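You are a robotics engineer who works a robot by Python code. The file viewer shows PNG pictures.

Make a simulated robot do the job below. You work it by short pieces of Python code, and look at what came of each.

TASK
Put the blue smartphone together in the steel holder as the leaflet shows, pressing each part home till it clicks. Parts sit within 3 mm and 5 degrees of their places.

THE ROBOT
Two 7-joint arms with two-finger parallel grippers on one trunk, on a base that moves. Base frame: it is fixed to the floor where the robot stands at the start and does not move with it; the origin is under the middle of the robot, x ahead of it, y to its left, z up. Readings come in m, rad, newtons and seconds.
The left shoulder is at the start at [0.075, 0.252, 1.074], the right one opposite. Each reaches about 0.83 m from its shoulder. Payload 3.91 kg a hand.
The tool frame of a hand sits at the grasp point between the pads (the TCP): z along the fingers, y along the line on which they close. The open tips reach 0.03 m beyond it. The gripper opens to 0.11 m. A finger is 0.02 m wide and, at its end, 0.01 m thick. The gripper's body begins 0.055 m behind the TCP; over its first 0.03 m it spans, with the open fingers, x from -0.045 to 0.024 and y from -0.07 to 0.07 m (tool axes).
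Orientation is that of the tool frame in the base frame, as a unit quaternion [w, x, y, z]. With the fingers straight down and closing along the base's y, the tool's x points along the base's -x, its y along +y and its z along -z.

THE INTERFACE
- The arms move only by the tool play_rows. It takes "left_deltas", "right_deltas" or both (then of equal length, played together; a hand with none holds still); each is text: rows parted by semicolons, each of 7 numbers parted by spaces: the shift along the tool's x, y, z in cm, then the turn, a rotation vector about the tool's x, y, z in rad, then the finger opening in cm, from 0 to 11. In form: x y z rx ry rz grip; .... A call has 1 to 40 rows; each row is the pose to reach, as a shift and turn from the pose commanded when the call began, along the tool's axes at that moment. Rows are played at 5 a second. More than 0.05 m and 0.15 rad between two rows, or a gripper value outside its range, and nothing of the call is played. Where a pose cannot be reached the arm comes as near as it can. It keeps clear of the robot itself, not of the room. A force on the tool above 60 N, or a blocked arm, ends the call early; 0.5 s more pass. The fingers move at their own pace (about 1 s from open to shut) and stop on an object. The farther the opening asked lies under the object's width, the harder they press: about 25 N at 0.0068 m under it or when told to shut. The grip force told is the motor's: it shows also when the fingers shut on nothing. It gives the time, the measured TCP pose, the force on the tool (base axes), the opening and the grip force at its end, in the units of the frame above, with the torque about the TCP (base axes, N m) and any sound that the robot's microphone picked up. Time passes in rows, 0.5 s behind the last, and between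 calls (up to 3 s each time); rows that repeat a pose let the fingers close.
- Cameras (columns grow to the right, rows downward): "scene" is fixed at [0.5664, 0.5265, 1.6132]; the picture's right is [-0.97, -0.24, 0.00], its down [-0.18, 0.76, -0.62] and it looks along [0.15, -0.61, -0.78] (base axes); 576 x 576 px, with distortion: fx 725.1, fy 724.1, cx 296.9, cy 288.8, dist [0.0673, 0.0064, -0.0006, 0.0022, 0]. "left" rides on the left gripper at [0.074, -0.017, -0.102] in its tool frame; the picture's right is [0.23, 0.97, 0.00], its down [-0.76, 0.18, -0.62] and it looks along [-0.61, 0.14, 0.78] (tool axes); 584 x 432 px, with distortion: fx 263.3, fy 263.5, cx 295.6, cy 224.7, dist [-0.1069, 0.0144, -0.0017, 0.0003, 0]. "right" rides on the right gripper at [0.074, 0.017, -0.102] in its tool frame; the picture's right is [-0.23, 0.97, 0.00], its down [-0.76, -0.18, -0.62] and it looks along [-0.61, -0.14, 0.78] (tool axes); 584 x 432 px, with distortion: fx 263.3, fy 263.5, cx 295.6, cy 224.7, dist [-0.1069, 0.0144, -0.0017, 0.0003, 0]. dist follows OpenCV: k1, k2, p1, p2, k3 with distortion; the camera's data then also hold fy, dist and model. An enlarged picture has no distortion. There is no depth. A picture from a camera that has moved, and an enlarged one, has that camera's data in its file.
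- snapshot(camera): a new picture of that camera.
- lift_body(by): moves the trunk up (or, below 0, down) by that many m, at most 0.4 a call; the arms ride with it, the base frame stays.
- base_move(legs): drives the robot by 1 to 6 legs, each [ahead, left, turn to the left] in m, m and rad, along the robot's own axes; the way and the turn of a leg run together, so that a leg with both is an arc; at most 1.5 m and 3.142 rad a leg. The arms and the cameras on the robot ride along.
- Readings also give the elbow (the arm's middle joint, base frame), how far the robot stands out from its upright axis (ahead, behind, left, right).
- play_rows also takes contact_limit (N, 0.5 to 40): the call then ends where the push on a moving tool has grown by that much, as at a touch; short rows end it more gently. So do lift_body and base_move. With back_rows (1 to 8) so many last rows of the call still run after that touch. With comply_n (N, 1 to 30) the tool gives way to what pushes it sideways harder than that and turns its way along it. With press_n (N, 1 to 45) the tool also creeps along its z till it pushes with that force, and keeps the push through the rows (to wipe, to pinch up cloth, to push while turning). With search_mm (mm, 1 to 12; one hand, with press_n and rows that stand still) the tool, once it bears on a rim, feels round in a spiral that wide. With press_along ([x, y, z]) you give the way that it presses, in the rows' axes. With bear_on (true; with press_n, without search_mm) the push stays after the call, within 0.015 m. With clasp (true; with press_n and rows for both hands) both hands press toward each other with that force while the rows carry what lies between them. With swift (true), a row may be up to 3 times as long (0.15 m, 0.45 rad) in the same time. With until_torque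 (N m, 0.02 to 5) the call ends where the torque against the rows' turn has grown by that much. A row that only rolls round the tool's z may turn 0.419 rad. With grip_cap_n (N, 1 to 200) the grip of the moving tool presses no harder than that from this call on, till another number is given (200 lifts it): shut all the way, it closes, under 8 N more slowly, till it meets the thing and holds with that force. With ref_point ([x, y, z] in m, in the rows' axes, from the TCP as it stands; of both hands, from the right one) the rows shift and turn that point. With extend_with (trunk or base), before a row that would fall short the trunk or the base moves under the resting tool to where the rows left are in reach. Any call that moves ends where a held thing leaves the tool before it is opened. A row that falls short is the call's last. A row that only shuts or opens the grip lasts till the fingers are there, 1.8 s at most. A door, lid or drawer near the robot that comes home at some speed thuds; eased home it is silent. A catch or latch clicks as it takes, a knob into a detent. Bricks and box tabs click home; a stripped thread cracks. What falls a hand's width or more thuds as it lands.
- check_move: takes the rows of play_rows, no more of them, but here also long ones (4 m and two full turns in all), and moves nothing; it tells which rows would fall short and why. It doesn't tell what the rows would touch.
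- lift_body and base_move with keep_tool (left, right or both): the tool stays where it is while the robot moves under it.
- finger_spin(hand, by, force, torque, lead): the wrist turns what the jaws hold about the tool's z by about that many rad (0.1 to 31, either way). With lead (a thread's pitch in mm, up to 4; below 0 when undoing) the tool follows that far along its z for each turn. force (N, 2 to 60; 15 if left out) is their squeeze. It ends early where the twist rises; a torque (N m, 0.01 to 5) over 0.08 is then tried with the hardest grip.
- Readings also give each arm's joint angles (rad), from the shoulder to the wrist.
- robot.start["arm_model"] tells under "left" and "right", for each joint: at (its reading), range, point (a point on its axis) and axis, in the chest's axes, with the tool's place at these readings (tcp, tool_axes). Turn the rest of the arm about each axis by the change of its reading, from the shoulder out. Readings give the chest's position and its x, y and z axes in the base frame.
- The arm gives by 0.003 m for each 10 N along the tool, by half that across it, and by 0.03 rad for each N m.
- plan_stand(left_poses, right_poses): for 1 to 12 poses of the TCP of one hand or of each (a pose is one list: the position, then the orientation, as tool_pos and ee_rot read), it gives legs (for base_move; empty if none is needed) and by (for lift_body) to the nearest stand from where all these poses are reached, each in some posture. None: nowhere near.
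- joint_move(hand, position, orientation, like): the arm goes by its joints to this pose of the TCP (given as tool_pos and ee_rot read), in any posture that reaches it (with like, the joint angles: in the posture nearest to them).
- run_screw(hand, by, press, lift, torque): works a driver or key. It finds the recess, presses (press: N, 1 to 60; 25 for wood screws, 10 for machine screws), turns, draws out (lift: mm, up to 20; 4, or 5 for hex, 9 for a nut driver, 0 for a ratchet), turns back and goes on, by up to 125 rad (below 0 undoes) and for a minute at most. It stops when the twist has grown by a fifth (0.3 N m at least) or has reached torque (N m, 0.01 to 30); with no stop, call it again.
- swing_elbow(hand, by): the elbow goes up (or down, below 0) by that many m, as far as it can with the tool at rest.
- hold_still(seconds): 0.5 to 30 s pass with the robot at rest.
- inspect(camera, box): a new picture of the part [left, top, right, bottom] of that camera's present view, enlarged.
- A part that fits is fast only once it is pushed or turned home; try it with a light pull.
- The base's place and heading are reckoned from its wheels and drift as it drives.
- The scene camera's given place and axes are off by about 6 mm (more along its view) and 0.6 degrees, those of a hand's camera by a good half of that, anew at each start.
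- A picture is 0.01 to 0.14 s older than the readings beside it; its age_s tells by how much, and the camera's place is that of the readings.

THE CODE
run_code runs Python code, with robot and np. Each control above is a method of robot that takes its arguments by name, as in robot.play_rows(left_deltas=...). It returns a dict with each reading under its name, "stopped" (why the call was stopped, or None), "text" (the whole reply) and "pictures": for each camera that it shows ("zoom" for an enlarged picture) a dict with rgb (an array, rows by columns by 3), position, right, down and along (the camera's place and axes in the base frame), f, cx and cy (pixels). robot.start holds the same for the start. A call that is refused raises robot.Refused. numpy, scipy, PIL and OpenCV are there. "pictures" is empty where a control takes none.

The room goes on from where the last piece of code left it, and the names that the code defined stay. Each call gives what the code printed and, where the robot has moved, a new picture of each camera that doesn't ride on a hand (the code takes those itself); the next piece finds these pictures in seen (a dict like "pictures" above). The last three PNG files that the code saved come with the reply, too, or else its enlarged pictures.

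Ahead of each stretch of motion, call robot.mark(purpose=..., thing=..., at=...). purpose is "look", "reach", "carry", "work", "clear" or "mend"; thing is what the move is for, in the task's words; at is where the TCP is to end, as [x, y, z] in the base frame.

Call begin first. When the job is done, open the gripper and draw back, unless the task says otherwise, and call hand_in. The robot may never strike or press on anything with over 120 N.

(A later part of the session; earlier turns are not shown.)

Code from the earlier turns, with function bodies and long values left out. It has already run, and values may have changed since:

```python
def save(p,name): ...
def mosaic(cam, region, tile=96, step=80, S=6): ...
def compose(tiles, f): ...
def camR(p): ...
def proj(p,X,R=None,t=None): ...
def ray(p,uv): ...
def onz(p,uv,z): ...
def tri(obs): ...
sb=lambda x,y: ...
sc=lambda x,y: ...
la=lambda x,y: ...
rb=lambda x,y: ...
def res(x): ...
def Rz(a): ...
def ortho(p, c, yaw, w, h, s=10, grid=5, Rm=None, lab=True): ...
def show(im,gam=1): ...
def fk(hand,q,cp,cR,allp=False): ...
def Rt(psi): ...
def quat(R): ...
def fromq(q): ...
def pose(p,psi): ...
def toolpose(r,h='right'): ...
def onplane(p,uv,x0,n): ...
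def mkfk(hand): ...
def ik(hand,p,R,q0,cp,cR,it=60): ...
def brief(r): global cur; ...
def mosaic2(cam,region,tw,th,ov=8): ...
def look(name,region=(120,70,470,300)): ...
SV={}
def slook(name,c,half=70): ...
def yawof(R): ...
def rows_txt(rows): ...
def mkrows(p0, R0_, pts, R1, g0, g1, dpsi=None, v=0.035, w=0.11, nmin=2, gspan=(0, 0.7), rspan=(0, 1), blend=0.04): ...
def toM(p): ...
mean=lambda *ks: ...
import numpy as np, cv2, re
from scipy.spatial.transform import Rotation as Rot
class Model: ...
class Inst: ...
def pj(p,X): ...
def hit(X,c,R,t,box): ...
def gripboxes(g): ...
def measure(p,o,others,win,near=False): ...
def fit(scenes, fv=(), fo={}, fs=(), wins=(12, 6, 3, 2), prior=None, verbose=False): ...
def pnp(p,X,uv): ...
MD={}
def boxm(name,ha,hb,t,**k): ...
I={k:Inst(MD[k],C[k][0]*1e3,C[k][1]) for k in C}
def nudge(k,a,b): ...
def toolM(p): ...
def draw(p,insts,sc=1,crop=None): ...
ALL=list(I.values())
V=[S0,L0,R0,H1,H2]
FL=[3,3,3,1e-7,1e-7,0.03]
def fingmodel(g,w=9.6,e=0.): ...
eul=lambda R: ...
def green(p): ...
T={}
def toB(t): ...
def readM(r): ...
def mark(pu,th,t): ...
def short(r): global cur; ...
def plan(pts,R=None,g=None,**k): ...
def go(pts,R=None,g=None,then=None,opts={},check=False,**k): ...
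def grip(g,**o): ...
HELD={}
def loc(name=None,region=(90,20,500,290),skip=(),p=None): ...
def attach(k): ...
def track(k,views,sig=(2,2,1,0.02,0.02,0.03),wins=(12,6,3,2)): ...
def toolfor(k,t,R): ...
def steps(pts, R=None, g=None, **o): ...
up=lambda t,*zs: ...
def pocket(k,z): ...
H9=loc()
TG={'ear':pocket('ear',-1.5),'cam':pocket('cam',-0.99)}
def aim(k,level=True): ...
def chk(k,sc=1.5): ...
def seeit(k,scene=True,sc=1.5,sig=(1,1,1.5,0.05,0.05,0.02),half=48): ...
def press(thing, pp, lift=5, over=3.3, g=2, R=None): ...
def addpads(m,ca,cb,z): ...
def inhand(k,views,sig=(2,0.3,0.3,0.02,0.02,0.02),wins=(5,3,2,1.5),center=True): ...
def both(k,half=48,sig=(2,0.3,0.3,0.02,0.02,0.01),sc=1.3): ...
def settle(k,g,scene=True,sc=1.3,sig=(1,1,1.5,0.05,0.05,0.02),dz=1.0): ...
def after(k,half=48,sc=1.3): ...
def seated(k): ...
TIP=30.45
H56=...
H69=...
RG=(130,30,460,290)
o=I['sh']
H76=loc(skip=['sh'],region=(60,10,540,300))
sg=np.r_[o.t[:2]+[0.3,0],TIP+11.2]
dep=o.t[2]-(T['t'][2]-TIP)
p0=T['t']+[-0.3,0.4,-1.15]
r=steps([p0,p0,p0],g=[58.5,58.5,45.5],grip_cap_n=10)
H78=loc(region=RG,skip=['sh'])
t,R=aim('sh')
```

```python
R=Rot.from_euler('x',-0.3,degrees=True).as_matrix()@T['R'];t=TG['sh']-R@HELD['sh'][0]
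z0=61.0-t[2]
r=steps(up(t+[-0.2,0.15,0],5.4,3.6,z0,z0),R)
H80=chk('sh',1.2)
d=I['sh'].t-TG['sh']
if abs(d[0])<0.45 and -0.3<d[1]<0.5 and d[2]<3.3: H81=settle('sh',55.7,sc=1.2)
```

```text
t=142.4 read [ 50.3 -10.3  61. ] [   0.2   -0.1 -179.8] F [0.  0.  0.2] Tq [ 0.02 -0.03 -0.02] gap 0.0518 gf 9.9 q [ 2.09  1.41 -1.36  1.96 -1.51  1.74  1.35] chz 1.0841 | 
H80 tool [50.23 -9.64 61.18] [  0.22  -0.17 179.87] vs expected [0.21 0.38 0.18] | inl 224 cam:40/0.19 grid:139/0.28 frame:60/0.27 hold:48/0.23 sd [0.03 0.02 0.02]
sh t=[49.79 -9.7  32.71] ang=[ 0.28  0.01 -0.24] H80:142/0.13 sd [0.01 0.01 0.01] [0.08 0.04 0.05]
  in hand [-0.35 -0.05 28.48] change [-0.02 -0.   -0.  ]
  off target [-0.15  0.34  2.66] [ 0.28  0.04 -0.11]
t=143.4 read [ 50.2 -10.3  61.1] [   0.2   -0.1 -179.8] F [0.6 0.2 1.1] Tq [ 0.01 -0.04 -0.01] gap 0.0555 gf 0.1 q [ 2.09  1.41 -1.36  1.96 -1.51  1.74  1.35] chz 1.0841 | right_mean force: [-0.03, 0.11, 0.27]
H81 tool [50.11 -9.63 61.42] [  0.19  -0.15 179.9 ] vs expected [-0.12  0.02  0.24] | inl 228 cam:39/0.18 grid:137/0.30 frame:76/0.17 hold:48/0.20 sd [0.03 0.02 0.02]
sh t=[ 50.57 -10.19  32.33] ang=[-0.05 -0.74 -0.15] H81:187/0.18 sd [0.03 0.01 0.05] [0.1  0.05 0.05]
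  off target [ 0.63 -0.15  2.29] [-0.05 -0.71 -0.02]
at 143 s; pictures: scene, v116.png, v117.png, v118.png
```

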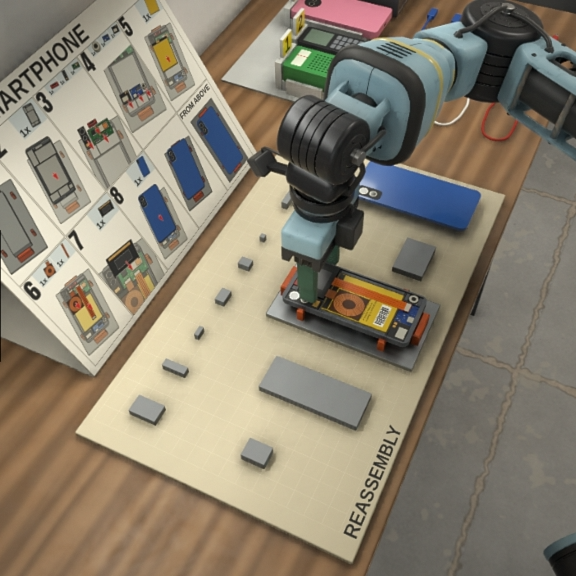

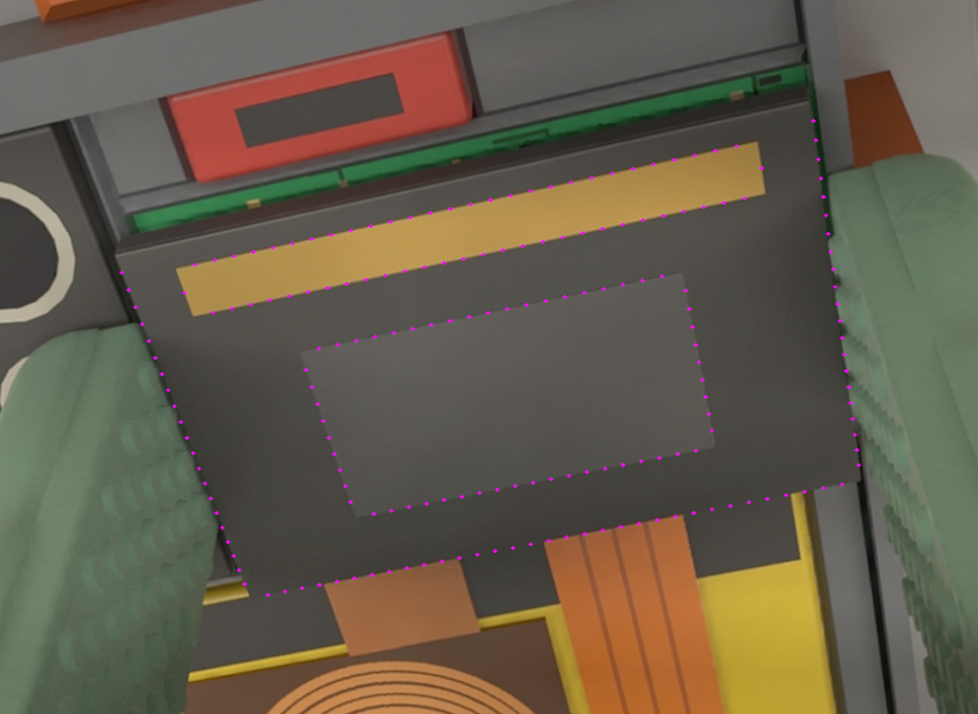

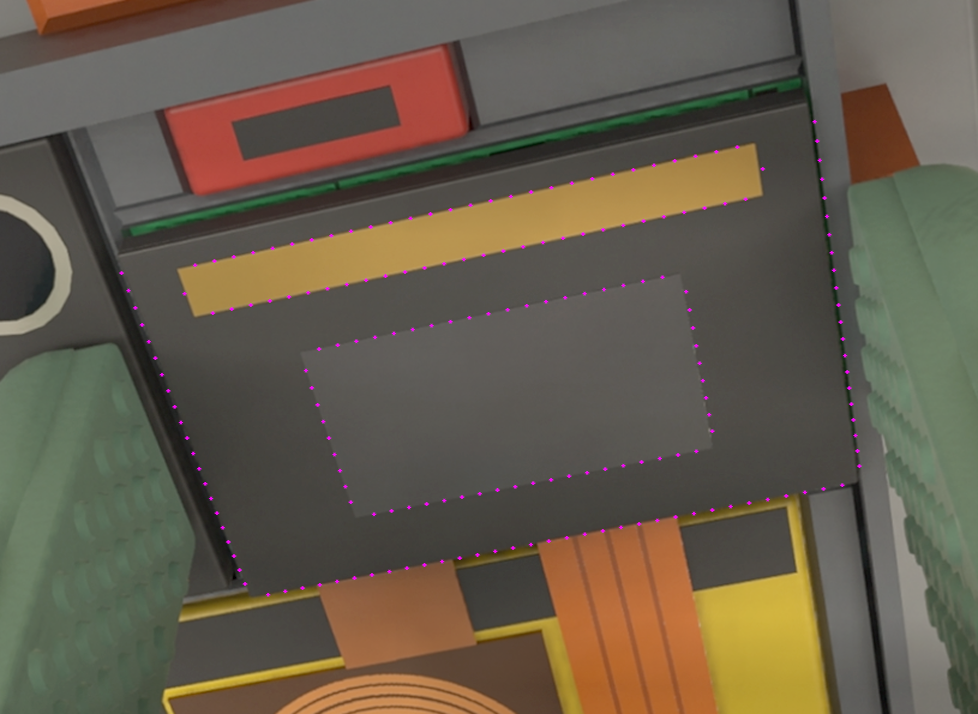

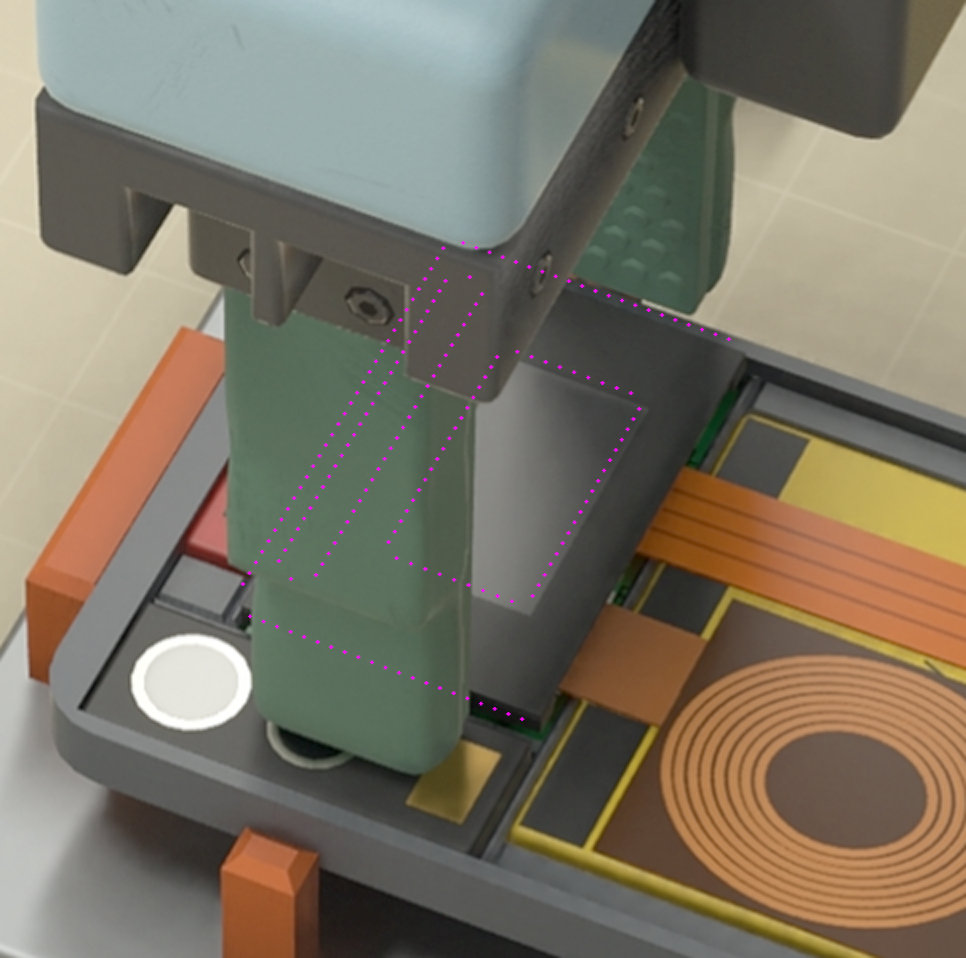

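```python
s=dict(SV['SH81']);del s['tool']
I['sh'].t=TG['sh']+[0,0,1.2];I['sh'].R=I['frame'].R.copy();track('sh',[H81,s],sig=(1,1,1,0.02,0.02,0.01),wins=(5,3,2))
d=I['sh'].t-TG['sh'];print(d)
if np.abs(d[:2]).max()<0.4:
    r=press('black board cover',TG['sh']+[0,0,TIP],lift=4.5,over=3.3,g=18,R=Rt(-180.1))
    H82=after('sh',sc=1.2)
else: show(draw(s,[I['sh']],2,120),0.7)
```

```text
sh t=[49.99 -9.95 31.29] ang=[ 0.12  0.   -0.23] H81:188/0.14 SH81:63/0.14 sd [0.01 0.01 0.02] [0.06 0.04 0.03]
[0.0513 0.0905 1.2494]
t=146.8 read [ 49.1 -10.5  60.3] [  -0.3    0.4 -179.8] F [-0.7  1.3  8.6] Tq [-0.02  0.09  0.  ] gap 0.0175 gf 1.1 q [ 2.08  1.42 -1.36  1.97 -1.52  1.73  1.35] chz 1.0842 | heard: snap
H82 tool [49.7  -9.72 60.63] [ -0.11   0.39 179.9 ] vs expected [-0.24  0.32  0.44] | inl 275 cam:64/0.22 grid:166/0.31 frame:54/0.26 hold:57/0.26 sd [0.02 0.02 0.02]
sh t=[50.07 -9.83 30.24] ang=[-0.2  -0.31 -0.04] H82:69/0.11 SH82:30/0.15 sd [0.06 0.02 0.11] [0.33 0.11 0.15]
  off target [0.13 0.21 0.2 ] [-0.2  -0.28  0.09]
at 147 s; pictures: scene, v119.png, v120.png
```

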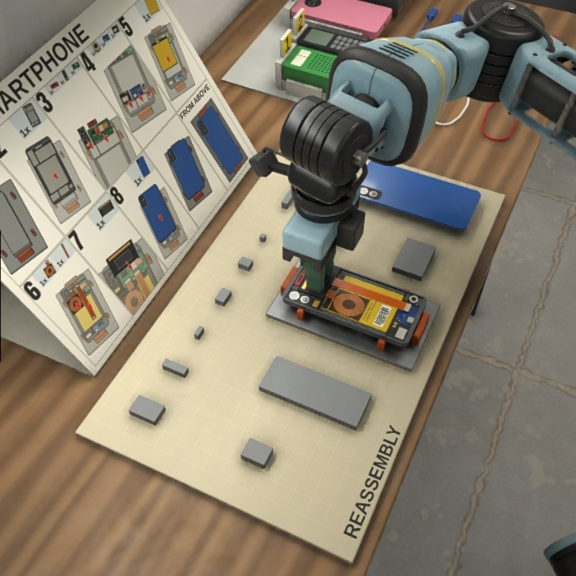

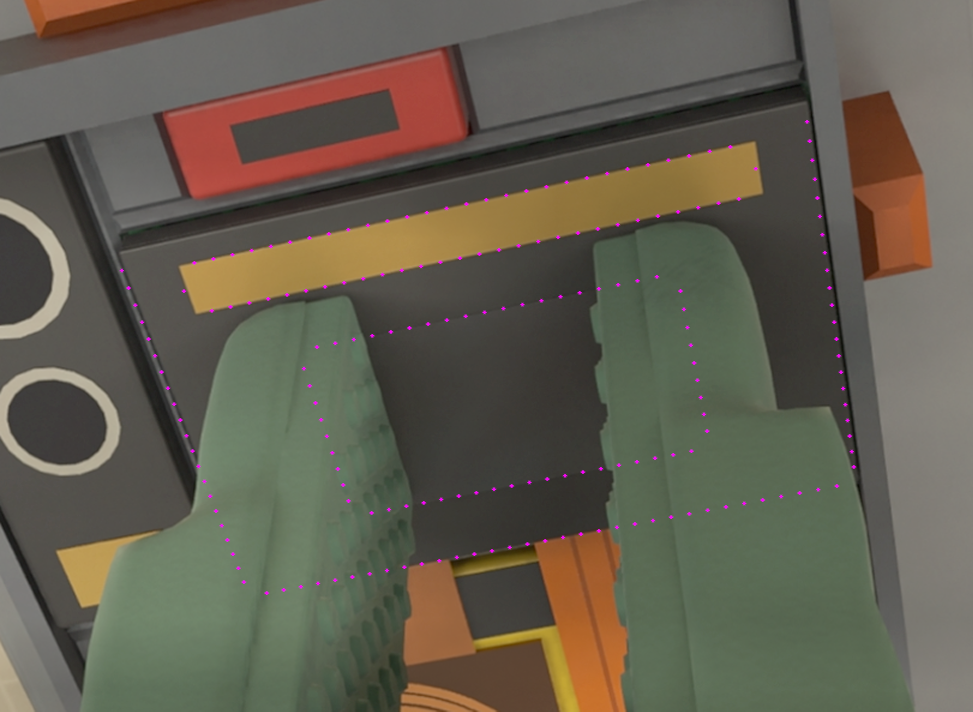

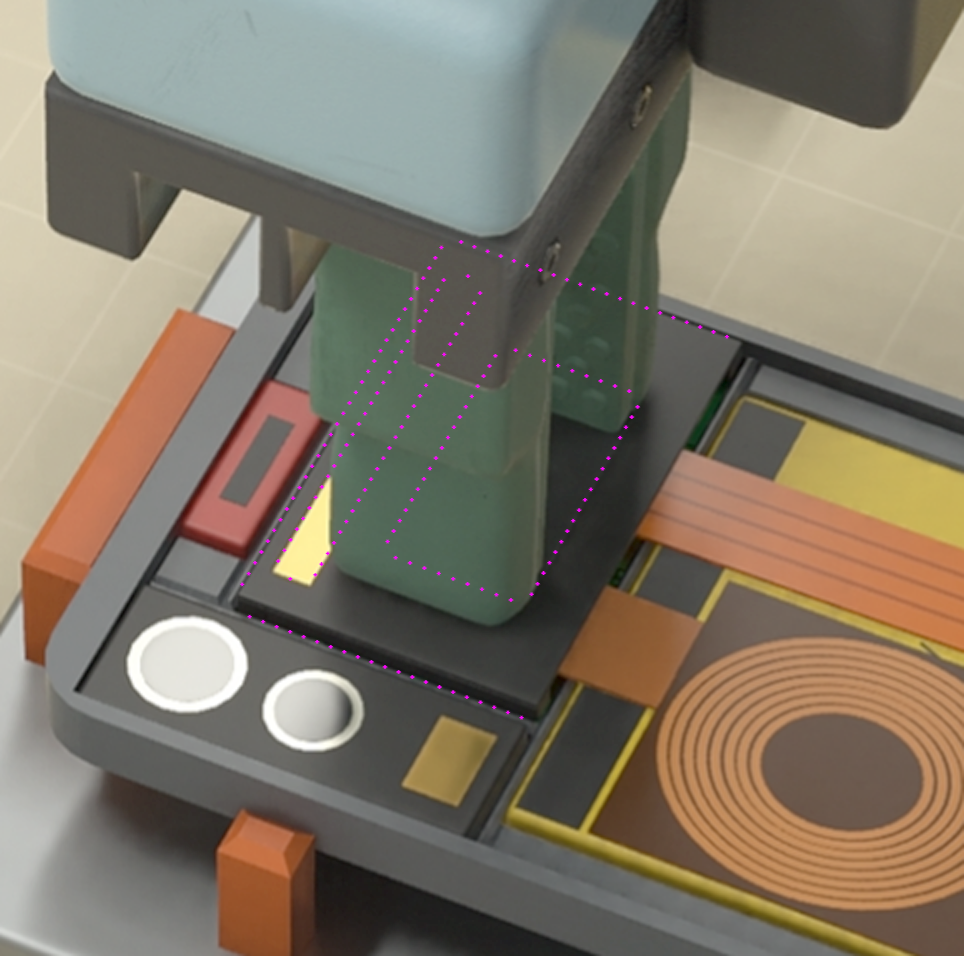

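```python
seated('sh')
o=I['cover'];sg=np.r_[o.t[:2]+[1,0],TIP+7.0]
mark('reach','blue back cover',sg)
go([T['t']+[0,0,28],sg+[0,0,45],sg+[0,0,0]],o.ang()[2]-180,96,gspan=(0.1,0.55),blend=0.022,v=0.028,check=True)
H83=loc(region=(60,10,540,300))
SF=slook('SF',I['frame'].t/1e3,90)
for k in ('ear','cam','mot','spk','bat','coil','flex','sh'):
    q=I[k].copy();W=q.m.W.copy()
    if k in('coil','flex'): q.m.W=np.ones(len(W))
    fit([(SF,[q],[])],fo={q:[1,0,1,0,0,0.01]},wins=(4,2,2));q.m.W=W;print(k,(q.t-TG[k]).round(2),round(q.ang()[2]+0.13,2))
show(cv2.resize(SF['rgb'][200:950],None,fx=1.7,fy=1.7,interpolation=cv2.INTER_CUBIC),0.8);show(draw(H83,[o],0.5),0.7)
```

```text
t=149.9 read [  -1.8 -217.5   37.1] [  -0.1   -0.  -179.7] F [0.2 0.  0.3] Tq [0.01 0.01 0.  ] gap 0.0964 gf 0.1 q [ 2.05  2.09 -1.43  2.2  -1.49  1.61  0.9 ] chz 1.0835 | 
H83 tool [  -2.31 -217.86   36.15] [  -0.18   -0.17 -179.99] vs expected [ 0.73 -0.08 -1.3 ] | inl 185 grid:130/0.37 frame:10/0.44 cover:172/0.48 sd [0.02 0.02 0.02]
ear [-0.02  0.05  0.14] -0.02
cam [ 0.03 -0.01  0.01] 0.07
mot [-0.05  0.   -0.06] 0.0
spk [-0.1  -0.    0.08] 0.14
bat [-0.06  0.    0.08] -0.08
coil [-0.03  0.   -0.03] -0.54
flex [0.03 0.   0.1 ] 0.27
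sh [ 0.06  0.   -0.18] -0.1
at 150 s; pictures: scene, v121.png, v122.png
```

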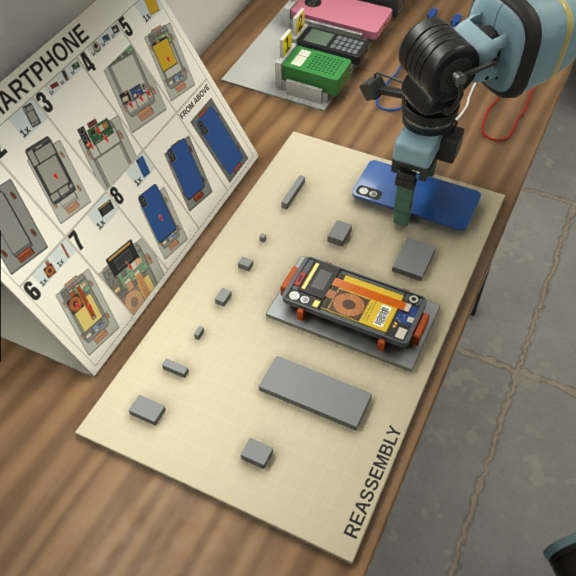

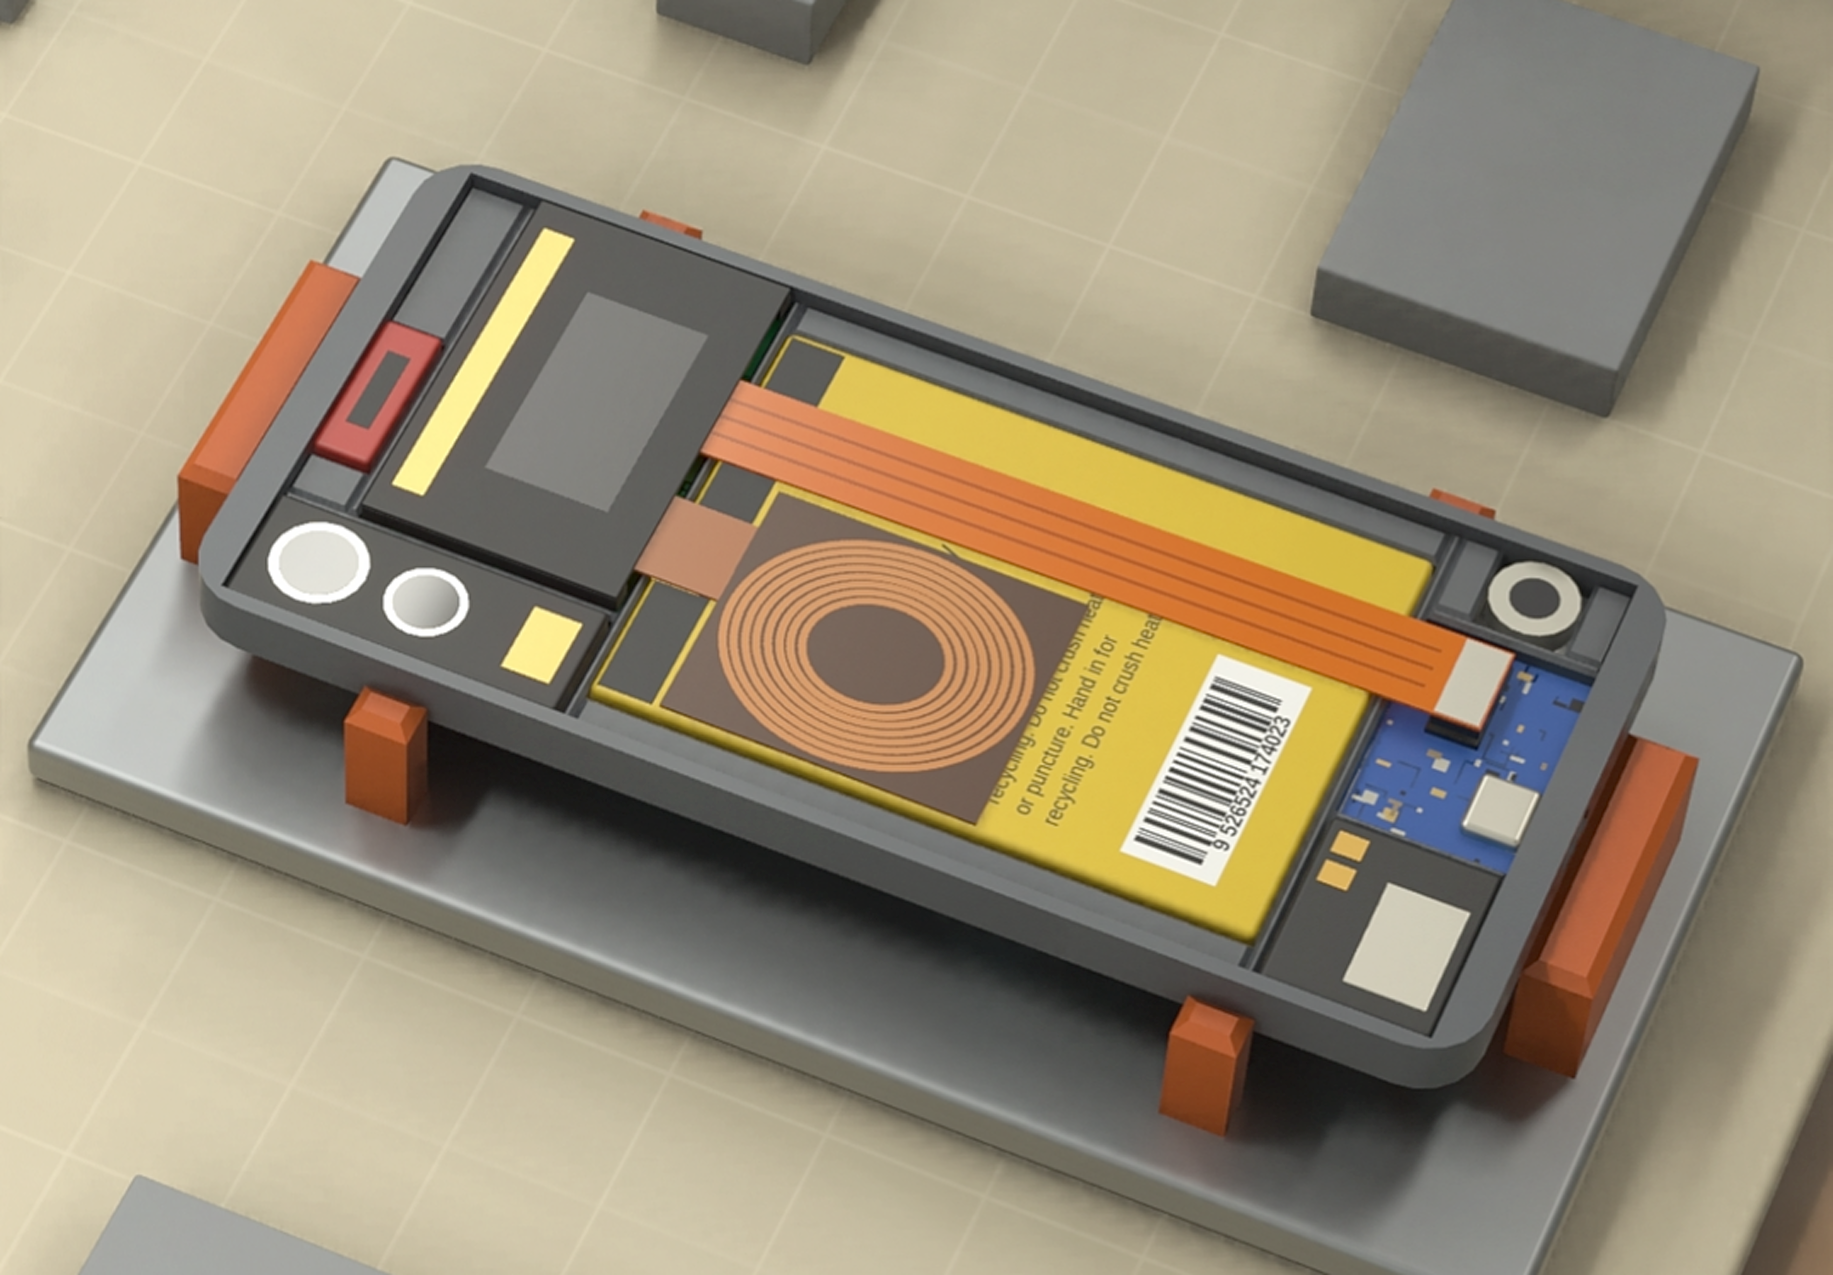

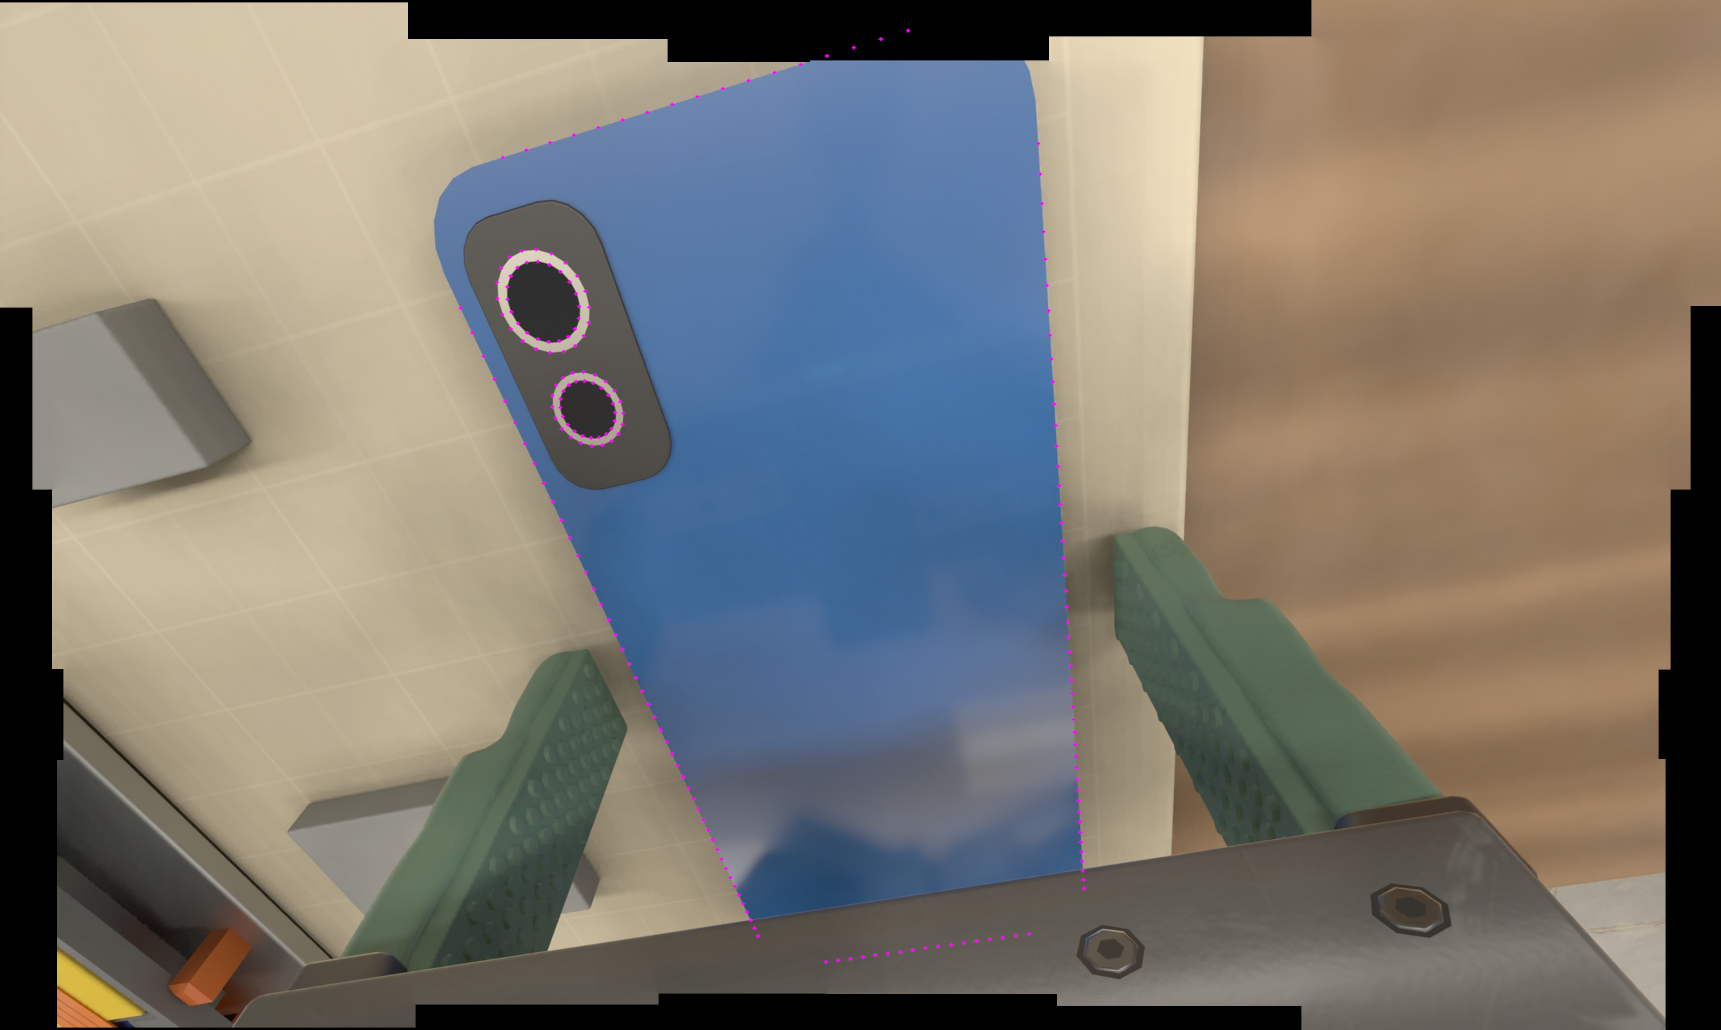

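```python
import inspect as _i
cmdT=(T['t'].copy(),T['R'].copy())
p=loc(skip=['cover'],region=(0,0,584,432))
show(draw(p,[I['cover']],1.0,150),0.7)
s=slook('Spre',np.array([0,-110,20])/1e3,130)
show(draw(s,[I['cover'],I['frame']],1.0,150),0.7)
m=MD['cover'];print(type(m), getattr(m,'__dict__',m).keys() if hasattr(m,'__dict__') or isinstance(m,dict) else len(m))
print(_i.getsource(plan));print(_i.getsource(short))
```

```text
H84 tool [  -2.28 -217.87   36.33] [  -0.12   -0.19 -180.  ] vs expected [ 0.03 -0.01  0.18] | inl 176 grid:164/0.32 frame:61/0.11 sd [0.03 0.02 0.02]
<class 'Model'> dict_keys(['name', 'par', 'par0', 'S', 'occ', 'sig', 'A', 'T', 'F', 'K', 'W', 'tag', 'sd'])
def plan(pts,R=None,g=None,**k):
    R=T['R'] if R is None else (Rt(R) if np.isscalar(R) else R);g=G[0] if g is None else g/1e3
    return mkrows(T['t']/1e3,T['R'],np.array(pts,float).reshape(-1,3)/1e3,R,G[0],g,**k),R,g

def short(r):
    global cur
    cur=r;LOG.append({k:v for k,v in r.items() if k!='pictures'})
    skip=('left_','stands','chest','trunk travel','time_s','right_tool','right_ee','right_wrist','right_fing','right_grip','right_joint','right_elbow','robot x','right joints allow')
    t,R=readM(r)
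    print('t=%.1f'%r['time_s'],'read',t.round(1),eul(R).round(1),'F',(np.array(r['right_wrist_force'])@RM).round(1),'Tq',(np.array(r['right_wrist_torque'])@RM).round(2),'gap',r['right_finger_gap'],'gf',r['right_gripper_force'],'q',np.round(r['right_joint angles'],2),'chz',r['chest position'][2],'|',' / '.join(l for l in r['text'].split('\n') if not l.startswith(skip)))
at 150 s; pictures: v124.png
```

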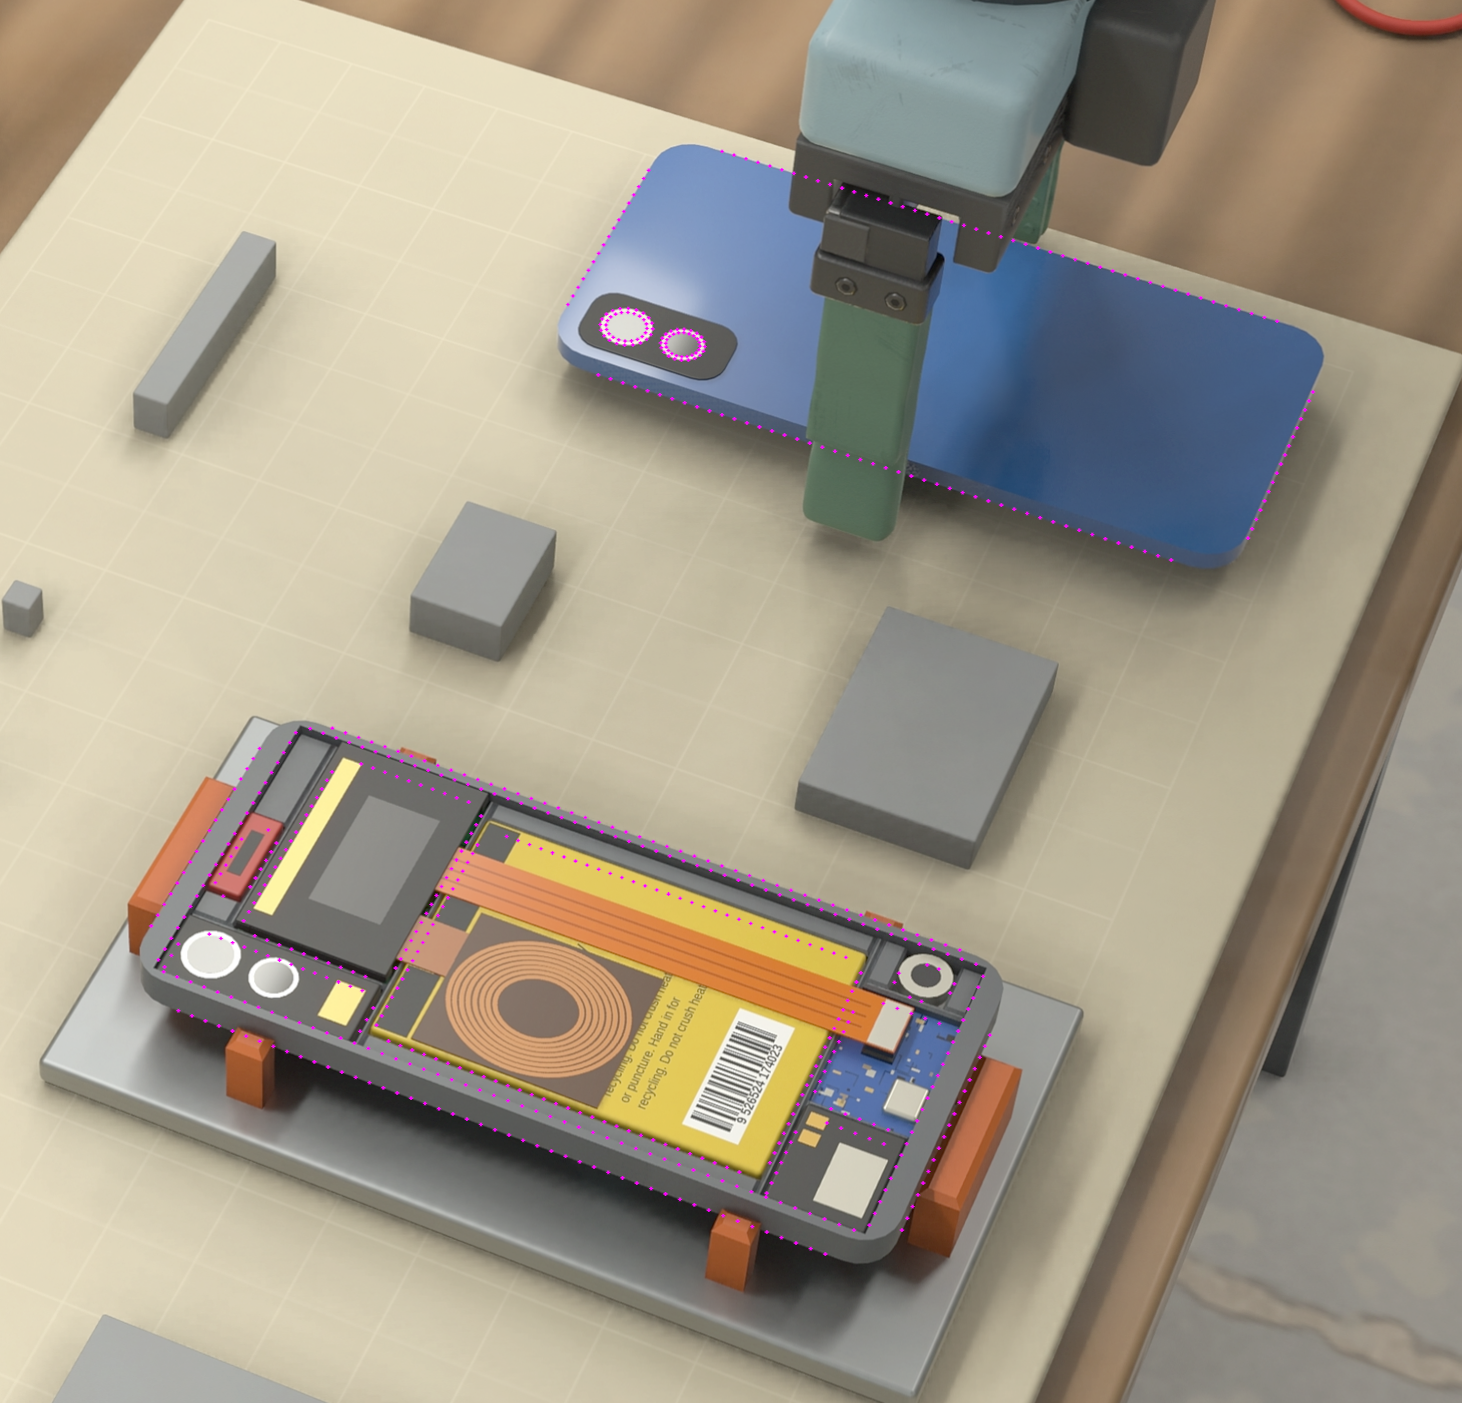

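```python
print(MD['cover'].par, {k:v for k,v in MD['frame'].par.items()})
mark('reach','blue back cover',T['t'])
r=grip(70,grip_cap_n=22)
p=loc(skip=['cover'],region=(0,0,584,432))
attach('cover');print(HELD)
inhand('cover',[p])
show(draw(p,[I['cover']],0.6,150),0.7)
```

```text
{'ha': 82.66345058467301, 'hb': 39.01648437003709, 'th': 4.969796293383519, 'l1': 67.17105723386784, 'l2': 53.131141055140276, 'lb': 27.367371126250504, 'r1': 6.090581441187226, 'r2': 4.767660657181983, 'r3': 5.092180464490442, 'r4': 3.9578922435850767, 'lz': 0.9684280413822144} {'ia': 76.14520757922776, 'ib': 35.556867782153525, 'ha': 81.20901064751891, 'hb': 37.62913685061042, 'fz': -5.591163566732341, 'sz': -2.716724415686475, 'tz': -2.1, 'ch': 0.55, 'bt': 31.057039670967313, 'bb': -53.104818475593895, 'bw': 30.374772649436352, 'mt': 66.6219093197183, 'ml': 17.521336722943527, 'ew': 10.979477953533056, 'sl': 8.516460309971043, 'sr': -22.5479049551117, 'vt': -59.651864036325385, 'vb': -71.1470831193596, 'rw': 1.5378592425467739, 'th': 8.190915670556834}
t=151.0 read [  -1.9 -217.7   37. ] [  -0.3    0.3 -179.8] F [-0.8  0.6  0.3] Tq [-0.01 -0.02  0.01] gap 0.0771 gf 22.5 q [ 2.05  2.09 -1.43  2.2  -1.5   1.61  0.9 ] chz 1.0835 | right_mean force: [0.17, 0.13, 0.07]
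H85 tool [  -2.61 -217.89   35.74] [ -0.32   0.2  179.95] vs expected [-0.33 -0.02 -0.59] | inl 188 grid:151/0.26 frame:62/0.13 sd [0.03 0.02 0.02]
{'cover': (array([-1.5065,  0.0062, 20.94  ]), array([[ 1.    ,  0.001 ,  0.0036],
       [ 0.001 , -1.    , -0.0056],
       [ 0.0036,  0.0056, -1.    ]]))}
cover t=[  -4.07 -217.84   14.77] ang=[ 0.48  0.08 -0.1 ] H85:154/0.18 sd [0.01 0.02 0.03] [0.08 0.03 0.01]
  in hand [-1.54  0.07 20.96] change [-0.03  0.15  0.02]
at 151 s; pictures: scene, v125.png
```

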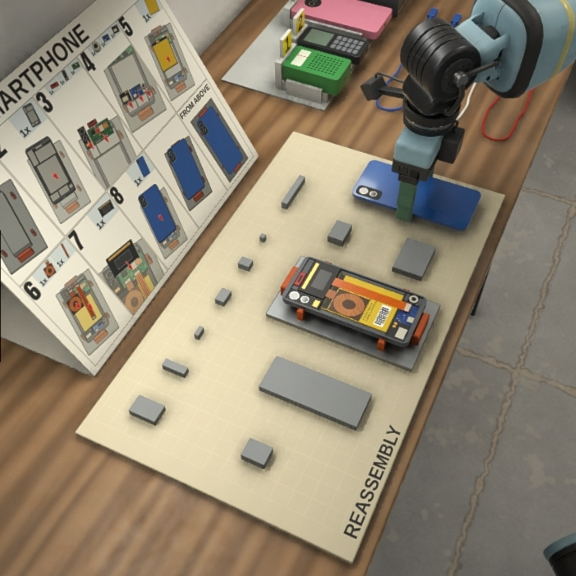

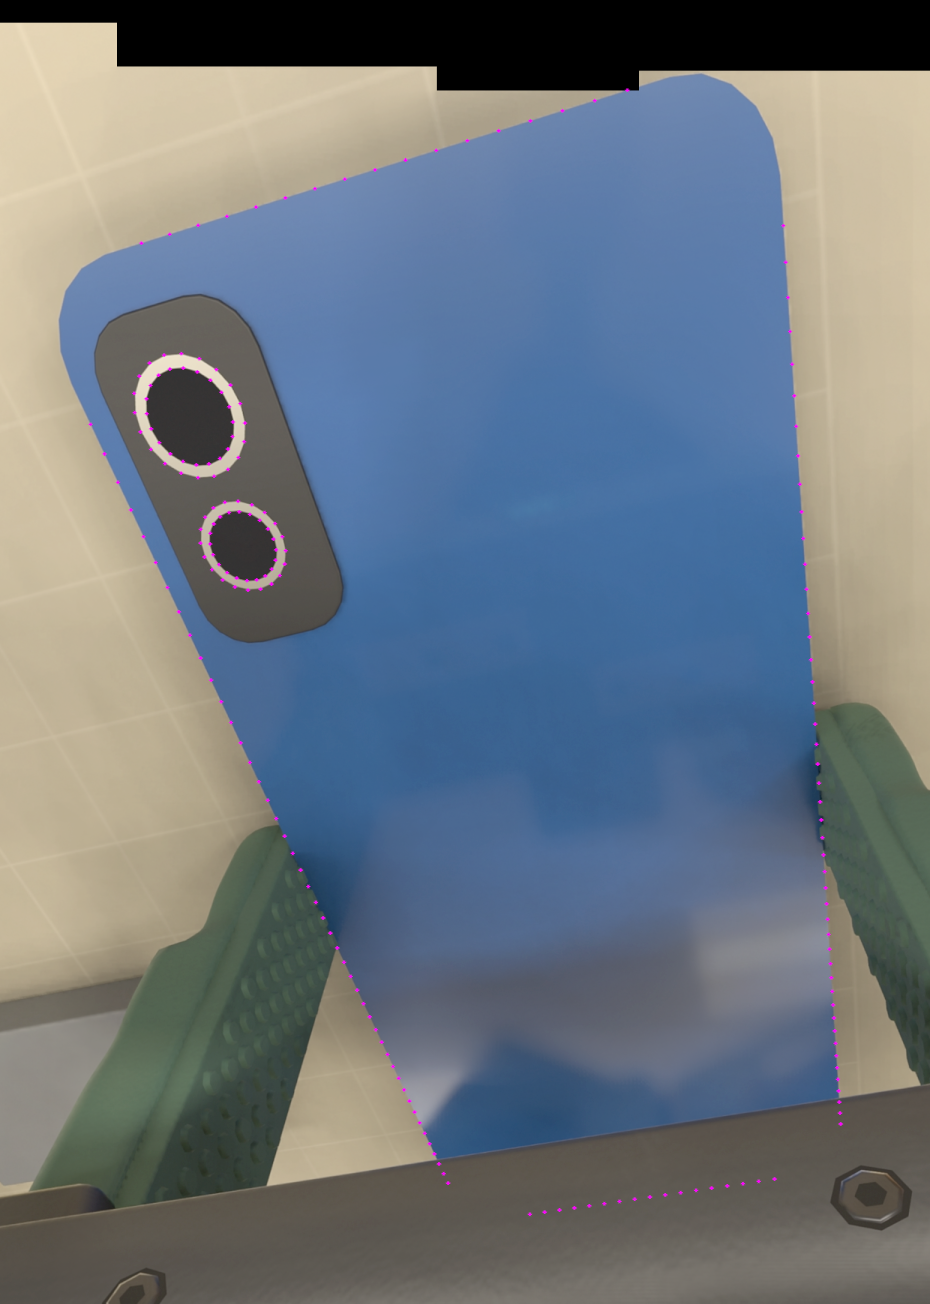

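```python
TG['cover']=I['frame'].t+[0,0,1.1]
t,R=aim('cover');print(t,eul(R))
mark('carry','blue back cover',t)
r=go([T['t']+[0,0,42],t+[0,0,28],t+[0,0,7.5]],R,check=True)
p=loc(region=(0,0,584,432))
s=slook('S'+p['name'],I['cover'].t/1e3,95);s['tool']=(T['t'].copy(),T['R'].copy());s['gap']=p['gap']
track('cover',[p,s],sig=(2,0.3,0.3,0.02,0.02,0.01),wins=(5,3,2,1.5));print('  off target',(I['cover'].t-TG['cover']).round(2),(I['cover'].ang()-I['frame'].ang()).round(2))
show(draw(p,[I['cover']],0.6,250),0.7);show(draw(s,[I['cover']],1.3,120),0.7)
```

```text
[ 1.8876 -0.8458 52.2766] [  0.       0.     179.9297]
t=153.6 read [ 2.  -1.1 59.8] [   0.1   -0.1 -179.7] F [-0.5  0.2  0.8] Tq [ 0.02 -0.04 -0.01] gap 0.0771 gf 22.1 q [ 1.96  1.42 -1.23  2.13 -1.49  1.74  1.51] chz 1.0845 | 
H86 tool [ 2.1  -0.59 59.49] [  0.06  -0.03 179.92] vs expected [ 0.21  0.25 -0.28] | inl 316 grid:351/0.15 hold:22/0.51 sd [0.01 0.01 0.01]
cover t=[ 0.56 -0.51 38.71] ang=[-1.    0.4  -0.17] H86:140/0.45 SH86:156/0.18 sd [0.01 0.01 0.03] [0.05 0.02 0.01]
  in hand [-1.53 -0.1  20.78] change [ 0.   -0.17 -0.18]
  off target [0.21 0.4  7.39] [-1.    0.43 -0.04]
at 154 s; pictures: scene, v126.png, v127.png
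```

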